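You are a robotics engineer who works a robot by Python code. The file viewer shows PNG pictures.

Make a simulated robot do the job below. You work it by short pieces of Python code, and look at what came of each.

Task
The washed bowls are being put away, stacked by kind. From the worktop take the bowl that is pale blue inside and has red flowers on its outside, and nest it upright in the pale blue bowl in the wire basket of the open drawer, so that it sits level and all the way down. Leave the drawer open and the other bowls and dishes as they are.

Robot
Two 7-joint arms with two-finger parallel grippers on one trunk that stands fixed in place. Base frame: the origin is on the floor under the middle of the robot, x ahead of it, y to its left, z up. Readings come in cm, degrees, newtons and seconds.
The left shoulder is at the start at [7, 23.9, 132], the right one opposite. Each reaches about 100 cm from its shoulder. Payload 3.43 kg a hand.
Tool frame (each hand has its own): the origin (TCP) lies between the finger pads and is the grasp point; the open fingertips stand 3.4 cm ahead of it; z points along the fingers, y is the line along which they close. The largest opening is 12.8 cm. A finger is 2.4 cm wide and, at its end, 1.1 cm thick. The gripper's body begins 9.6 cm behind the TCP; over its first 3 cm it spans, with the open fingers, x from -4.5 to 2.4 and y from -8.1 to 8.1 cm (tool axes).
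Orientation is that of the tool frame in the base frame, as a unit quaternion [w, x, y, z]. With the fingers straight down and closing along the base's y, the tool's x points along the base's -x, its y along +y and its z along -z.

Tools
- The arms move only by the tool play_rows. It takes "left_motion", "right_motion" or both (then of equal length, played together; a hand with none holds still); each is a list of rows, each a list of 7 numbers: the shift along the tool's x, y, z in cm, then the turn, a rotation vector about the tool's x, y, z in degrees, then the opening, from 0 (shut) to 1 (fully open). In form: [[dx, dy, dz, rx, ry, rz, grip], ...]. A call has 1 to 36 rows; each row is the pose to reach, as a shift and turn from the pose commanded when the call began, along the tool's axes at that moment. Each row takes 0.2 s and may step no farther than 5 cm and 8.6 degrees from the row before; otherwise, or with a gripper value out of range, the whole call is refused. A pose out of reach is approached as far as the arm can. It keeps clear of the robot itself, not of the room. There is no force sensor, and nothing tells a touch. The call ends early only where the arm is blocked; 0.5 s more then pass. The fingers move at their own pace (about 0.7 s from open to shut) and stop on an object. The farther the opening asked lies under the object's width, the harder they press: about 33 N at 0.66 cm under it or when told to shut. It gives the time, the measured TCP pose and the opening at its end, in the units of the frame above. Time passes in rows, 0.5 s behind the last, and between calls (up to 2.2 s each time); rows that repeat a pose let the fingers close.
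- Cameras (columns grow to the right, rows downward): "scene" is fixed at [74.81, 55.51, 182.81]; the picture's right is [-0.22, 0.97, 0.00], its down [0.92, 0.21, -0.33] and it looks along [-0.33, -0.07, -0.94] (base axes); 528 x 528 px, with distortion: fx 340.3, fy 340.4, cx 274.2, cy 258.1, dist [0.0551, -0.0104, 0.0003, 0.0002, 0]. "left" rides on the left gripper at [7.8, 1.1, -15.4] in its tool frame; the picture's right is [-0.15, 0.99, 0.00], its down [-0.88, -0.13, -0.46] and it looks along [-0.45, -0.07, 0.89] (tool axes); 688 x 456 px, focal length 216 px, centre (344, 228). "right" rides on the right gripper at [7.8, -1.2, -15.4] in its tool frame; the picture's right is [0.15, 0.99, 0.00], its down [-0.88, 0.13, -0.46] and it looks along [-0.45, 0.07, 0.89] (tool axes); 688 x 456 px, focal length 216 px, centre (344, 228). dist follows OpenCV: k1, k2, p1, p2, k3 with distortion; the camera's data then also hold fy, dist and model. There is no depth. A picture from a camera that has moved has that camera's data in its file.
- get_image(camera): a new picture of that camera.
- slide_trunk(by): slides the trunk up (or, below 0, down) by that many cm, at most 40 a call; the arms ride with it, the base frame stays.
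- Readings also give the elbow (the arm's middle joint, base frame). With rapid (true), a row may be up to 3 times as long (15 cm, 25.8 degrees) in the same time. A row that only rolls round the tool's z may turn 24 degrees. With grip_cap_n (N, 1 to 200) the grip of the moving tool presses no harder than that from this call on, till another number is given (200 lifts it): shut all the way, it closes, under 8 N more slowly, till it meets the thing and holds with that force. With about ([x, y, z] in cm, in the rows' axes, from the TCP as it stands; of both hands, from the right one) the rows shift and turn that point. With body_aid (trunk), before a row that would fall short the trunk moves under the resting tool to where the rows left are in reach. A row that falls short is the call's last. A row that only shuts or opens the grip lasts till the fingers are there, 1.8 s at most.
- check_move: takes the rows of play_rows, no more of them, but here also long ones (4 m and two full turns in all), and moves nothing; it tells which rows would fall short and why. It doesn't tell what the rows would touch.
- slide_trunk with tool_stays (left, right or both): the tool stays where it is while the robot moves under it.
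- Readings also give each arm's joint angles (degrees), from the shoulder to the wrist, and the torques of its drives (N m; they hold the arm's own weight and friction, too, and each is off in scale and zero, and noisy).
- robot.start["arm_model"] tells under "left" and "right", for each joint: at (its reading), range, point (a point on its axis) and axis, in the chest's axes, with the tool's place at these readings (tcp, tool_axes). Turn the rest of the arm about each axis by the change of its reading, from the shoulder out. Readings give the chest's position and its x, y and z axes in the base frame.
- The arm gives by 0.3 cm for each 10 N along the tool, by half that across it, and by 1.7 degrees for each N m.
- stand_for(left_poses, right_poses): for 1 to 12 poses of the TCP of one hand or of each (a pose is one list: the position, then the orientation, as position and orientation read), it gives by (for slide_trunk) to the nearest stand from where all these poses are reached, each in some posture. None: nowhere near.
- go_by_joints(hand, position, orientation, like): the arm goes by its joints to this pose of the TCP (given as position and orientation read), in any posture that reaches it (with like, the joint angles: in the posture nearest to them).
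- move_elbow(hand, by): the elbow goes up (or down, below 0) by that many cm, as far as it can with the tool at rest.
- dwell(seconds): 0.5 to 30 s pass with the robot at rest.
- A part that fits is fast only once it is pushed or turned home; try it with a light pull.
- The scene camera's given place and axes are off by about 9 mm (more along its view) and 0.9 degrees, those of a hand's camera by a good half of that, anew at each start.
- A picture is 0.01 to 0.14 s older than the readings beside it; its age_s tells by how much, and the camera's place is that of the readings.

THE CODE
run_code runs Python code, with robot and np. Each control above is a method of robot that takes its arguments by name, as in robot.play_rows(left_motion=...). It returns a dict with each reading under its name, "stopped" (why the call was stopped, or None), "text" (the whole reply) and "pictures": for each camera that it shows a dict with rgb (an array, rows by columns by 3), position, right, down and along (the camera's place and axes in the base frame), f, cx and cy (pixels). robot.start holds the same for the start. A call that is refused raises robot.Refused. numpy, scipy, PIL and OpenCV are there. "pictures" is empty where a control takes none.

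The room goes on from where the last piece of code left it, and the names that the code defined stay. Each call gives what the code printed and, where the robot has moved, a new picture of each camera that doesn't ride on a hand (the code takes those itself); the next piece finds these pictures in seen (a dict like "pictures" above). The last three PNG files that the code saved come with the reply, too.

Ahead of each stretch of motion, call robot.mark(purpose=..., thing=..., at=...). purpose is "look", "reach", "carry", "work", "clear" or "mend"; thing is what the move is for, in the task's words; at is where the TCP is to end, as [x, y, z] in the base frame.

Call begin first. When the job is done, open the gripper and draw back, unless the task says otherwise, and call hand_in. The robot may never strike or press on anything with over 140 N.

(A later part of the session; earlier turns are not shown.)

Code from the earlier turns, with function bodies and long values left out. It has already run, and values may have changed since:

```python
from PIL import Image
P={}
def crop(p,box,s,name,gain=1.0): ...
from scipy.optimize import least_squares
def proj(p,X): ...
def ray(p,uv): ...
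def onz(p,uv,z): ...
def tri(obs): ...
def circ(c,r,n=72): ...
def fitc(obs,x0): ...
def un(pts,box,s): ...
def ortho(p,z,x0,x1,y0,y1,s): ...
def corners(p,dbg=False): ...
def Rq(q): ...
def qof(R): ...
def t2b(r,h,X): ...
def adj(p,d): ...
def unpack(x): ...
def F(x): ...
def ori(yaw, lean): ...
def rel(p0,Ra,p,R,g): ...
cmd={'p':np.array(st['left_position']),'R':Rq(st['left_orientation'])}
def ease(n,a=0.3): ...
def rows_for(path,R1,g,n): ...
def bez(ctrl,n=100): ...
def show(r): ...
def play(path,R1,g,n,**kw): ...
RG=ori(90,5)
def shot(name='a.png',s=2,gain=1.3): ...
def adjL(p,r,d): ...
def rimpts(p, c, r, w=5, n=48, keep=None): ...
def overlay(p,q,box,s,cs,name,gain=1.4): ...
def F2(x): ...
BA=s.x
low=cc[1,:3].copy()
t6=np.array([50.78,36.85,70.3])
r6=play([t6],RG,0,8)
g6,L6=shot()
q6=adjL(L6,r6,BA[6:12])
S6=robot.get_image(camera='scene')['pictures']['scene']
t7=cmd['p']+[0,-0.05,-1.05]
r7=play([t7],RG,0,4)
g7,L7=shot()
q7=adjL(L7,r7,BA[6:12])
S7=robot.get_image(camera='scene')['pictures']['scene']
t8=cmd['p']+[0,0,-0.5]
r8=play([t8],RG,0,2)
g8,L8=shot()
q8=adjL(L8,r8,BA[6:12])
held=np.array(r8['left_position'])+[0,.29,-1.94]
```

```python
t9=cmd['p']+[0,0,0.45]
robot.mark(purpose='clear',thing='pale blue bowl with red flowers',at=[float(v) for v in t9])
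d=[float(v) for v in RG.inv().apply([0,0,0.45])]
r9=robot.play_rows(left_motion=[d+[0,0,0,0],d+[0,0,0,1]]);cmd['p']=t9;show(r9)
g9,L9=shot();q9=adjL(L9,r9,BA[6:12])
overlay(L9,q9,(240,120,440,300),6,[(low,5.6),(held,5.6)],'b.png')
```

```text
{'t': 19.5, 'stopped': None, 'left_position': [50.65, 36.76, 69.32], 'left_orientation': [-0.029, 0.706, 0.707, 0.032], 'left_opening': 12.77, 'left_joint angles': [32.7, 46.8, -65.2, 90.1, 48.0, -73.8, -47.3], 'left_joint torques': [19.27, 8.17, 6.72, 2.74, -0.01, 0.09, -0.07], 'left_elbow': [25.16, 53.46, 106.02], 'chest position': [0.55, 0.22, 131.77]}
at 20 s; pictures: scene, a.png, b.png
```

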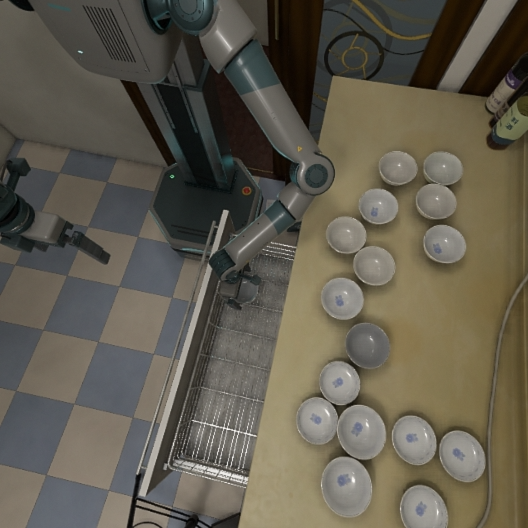

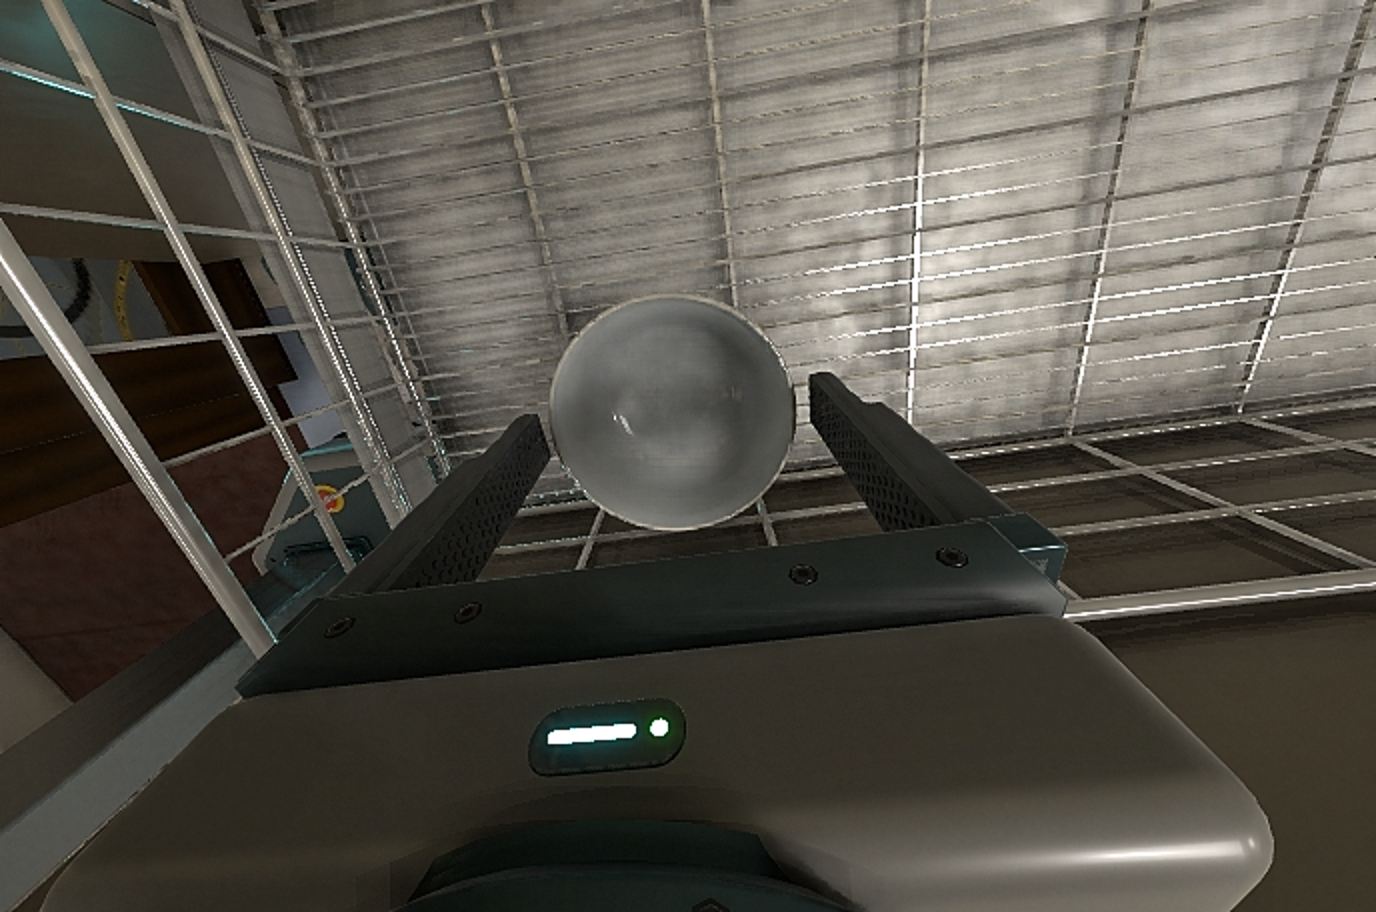

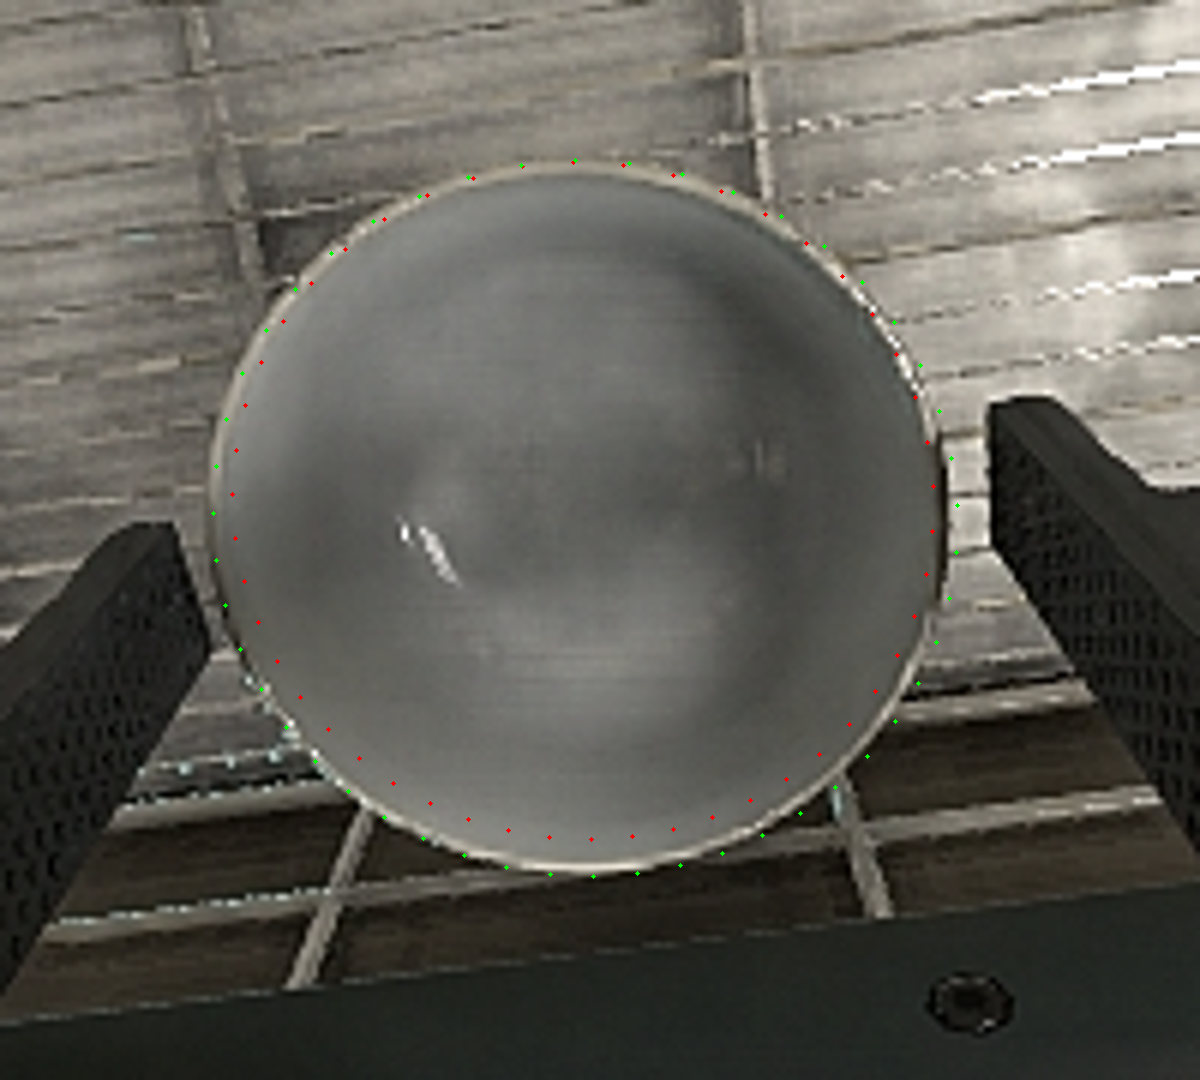

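```python
end=np.array([39,41,100.])
path=bez([cmd['p'],cmd['p']+[0,0,14],[48,39,94],end])
rows=rows_for(path,RG,1,11);ck=robot.check_move(left_motion=rows)['text'];print(ck);assert 'every row' in ck
robot.mark(purpose='clear',thing='pale blue bowl with red flowers',at=[float(v) for v in end])
r10=play(path,RG,1,11)
g10,L10=shot();q10=adjL(L10,r10,BA[6:12])
u=proj(q10,low)[0].astype(int)
crop(L10,(u[0]-45,u[1]-45,u[0]+45,u[1]+45),11,'a.png',1.4)
S10=robot.get_image(camera='scene')['pictures']['scene']
R10=robot.get_image(camera='right')['pictures']['right']
crop(S10,(210,255,280,325),12,'b.png',1.5)
crop(R10,(435,85,515,165),11,'c.png',1.9)
print(u)
```

```text
every row is in reach
{'t': 22.2, 'stopped': None, 'left_position': [38.87, 40.93, 99.99], 'left_orientation': [-0.029, 0.706, 0.707, 0.033], 'left_opening': 12.77, 'left_joint angles': [42.2, 76.2, -51.8, 136.4, 73.3, -95.3, -33.7], 'left_joint torques': [12.88, 10.79, 7.67, 0.43, 0.05, -0.06, -0.21], 'left_elbow': [16.87, 64.9, 123.67], 'chest position': [0.5, 0.28, 131.7]}
[394 180]
at 22 s; pictures: scene, a.png, b.png, c.png
```

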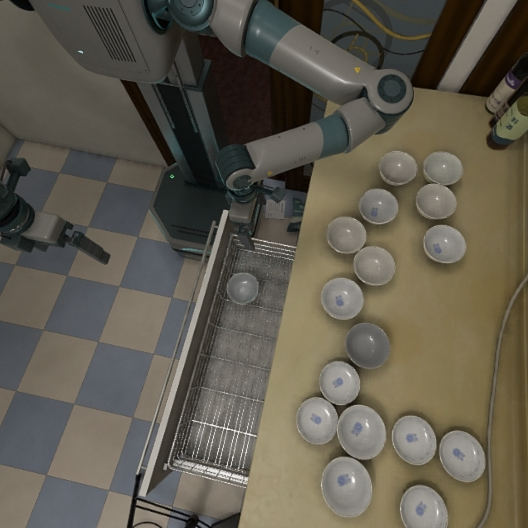

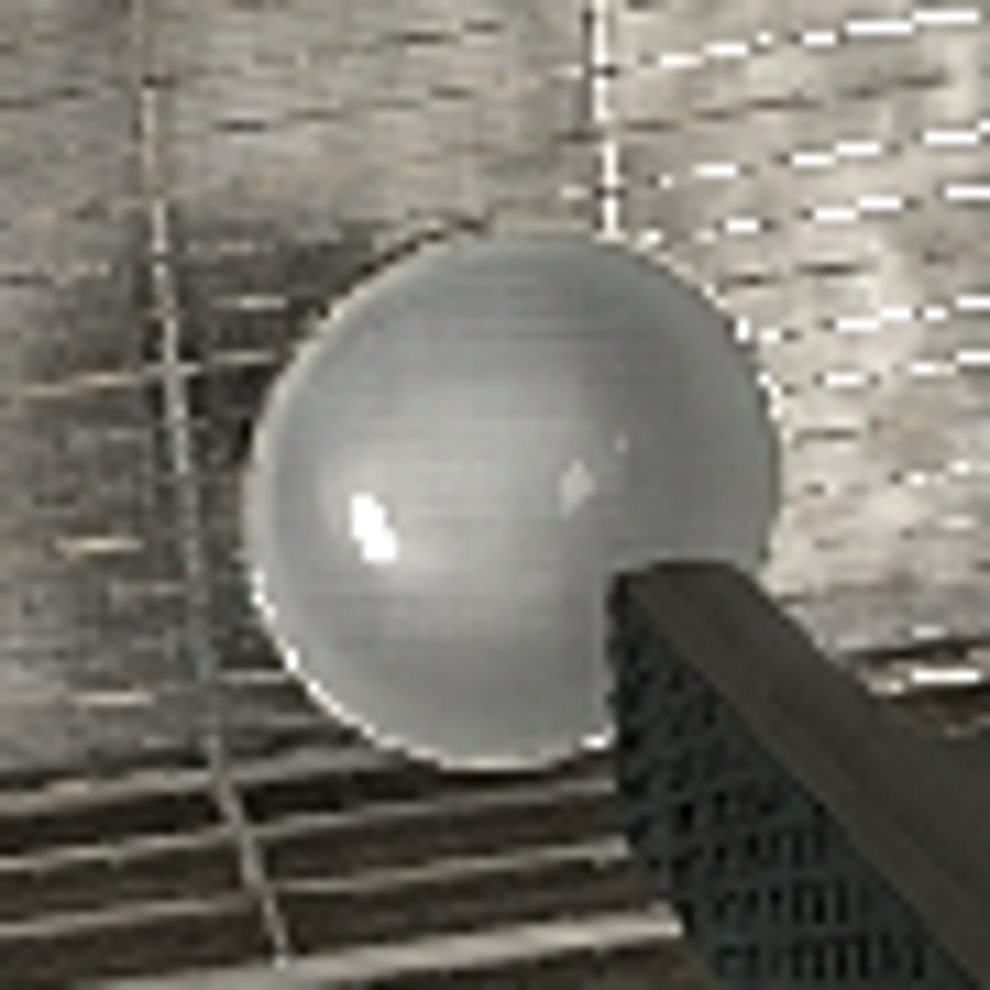

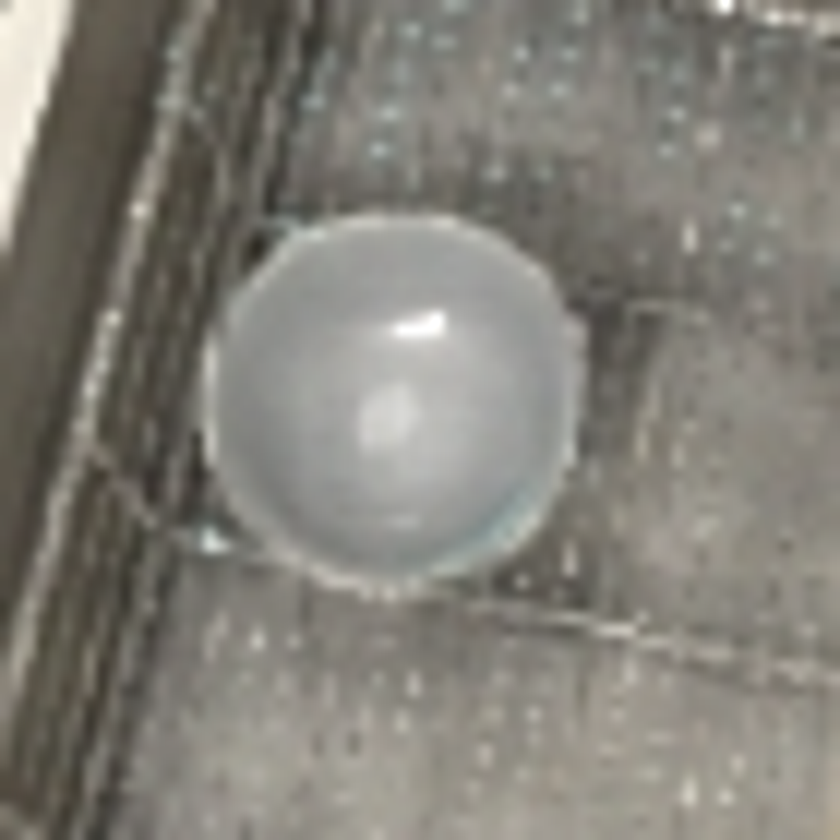

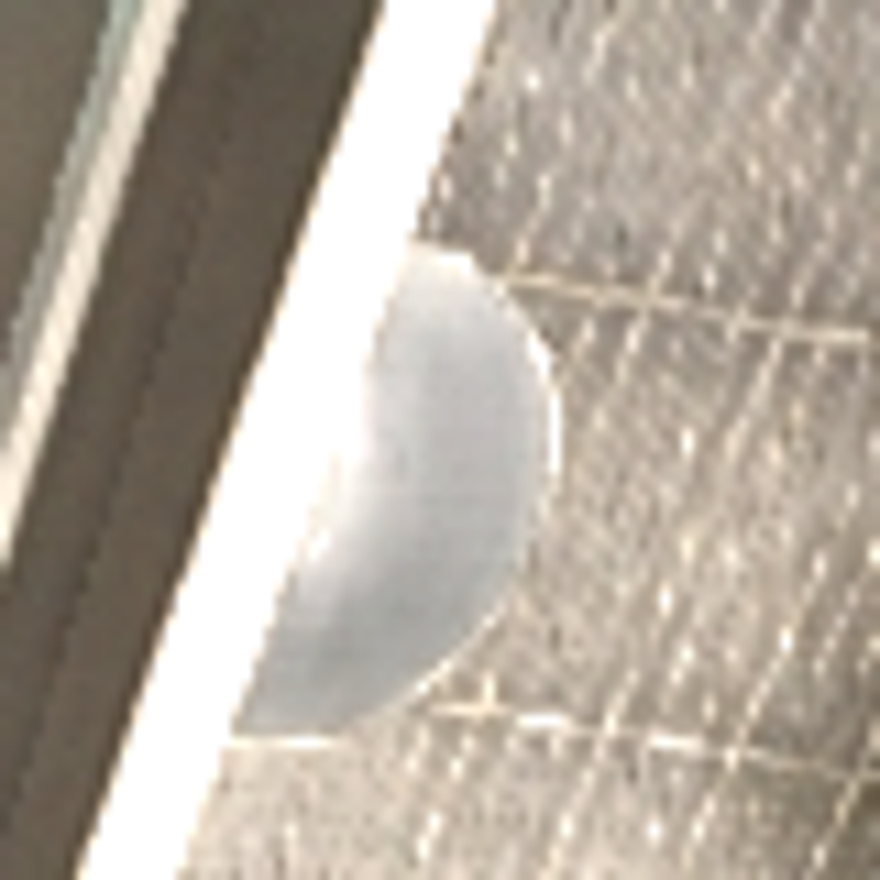

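```python
o9=un([(575,159),(700,182),(820,250),(905,350),(947,490),(925,650),(850,765),(730,845),(590,876),(450,850),(330,785),(245,670),(208,500),(240,370),(330,252),(440,187)],(240,120),6)
o10=un([(540,222),(660,255),(745,340),(782,470),(770,550),(600,752),(500,772),(390,750),(300,685),(246,560),(255,440),(330,315),(430,245)],(349,135),11)
oS=un([(400,210),(510,240),(575,330),(582,410),(520,540),(400,590),(280,555),(205,440),(212,335),(290,240)],(210,255),12)
oR=un([(425,241),(495,275),(550,360),(562,440),(535,560),(440,680),(330,735),(250,742)],(435,85),11)
obs=[(q9,o9),(q10,o10),(adj(S10,BA[:6]),oS),(adj(R10,BA[12:18]),oR)]
def ff(x):
    n=np.array([x[3],x[4],1]);n/=np.linalg.norm(n);r=[]
    for p,uv in obs:
        d=ray(p,uv);X=p['position']+d*(((x[:3]-p['position'])@n)/(d@n))[:,None]
        r+=list((np.linalg.norm(X-x[:3],axis=1)-5.62)*p['f']/np.linalg.norm(x[:3]-p['position']))
    return r
s=least_squares(ff,[50.6,37,67.3,0,0]);print(s.x[:3].round(2),'tilt',np.degrees(s.x[3:]).round(1),np.std(s.fun).round(2),'lower rim',low.round(2))
a=P['scene']['rgb'].astype(float);b=S10['rgb'].astype(float)
Image.fromarray(np.clip(np.abs(a-b)*4,0,255).astype(np.uint8)).resize((1056,1056)).save('a.png')
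```

```text
[50.6  37.01 67.16] tilt [1.1 0. ] 0.34 lower rim [50.61 37.   66.  ]
at 22 s; pictures: a.png
```

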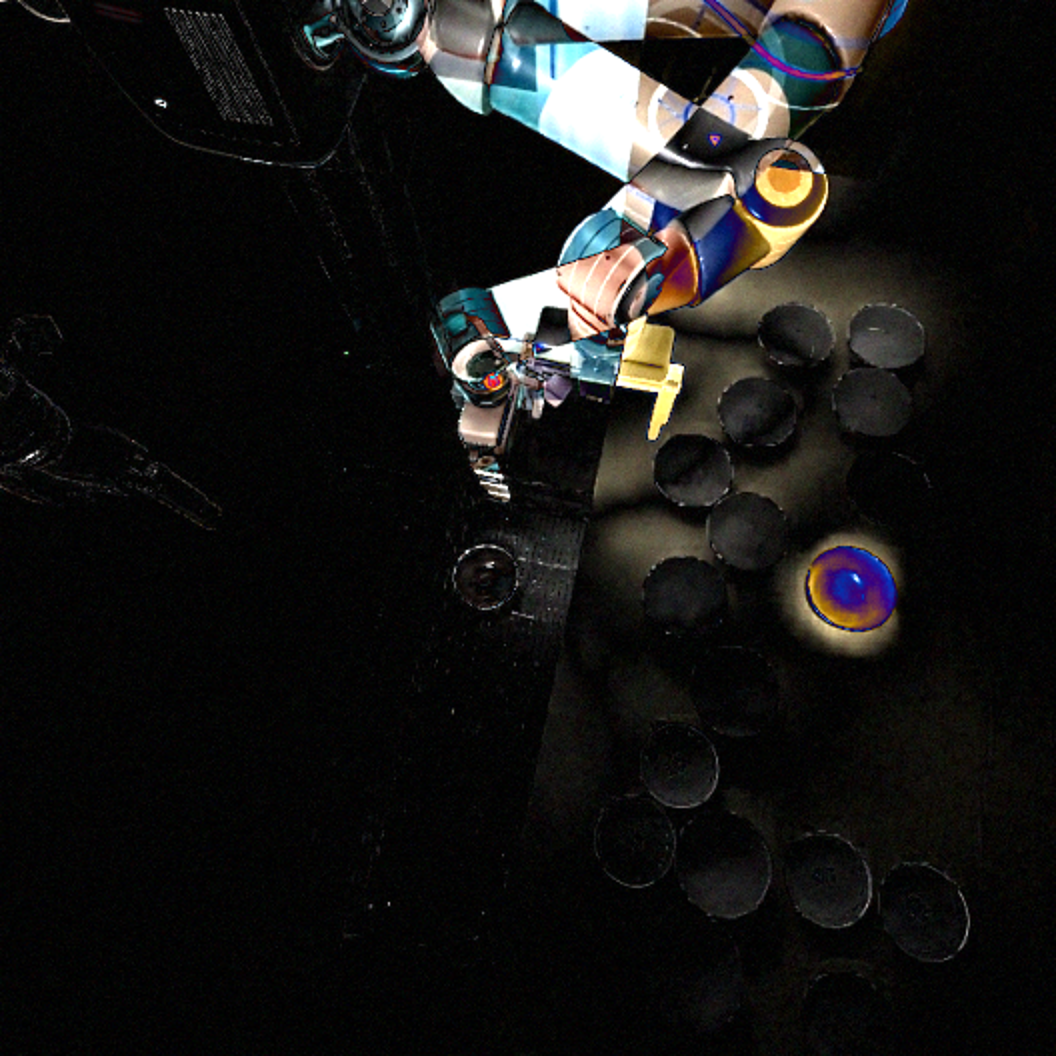

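Request:
hand_in()

```text
Handed in.
```

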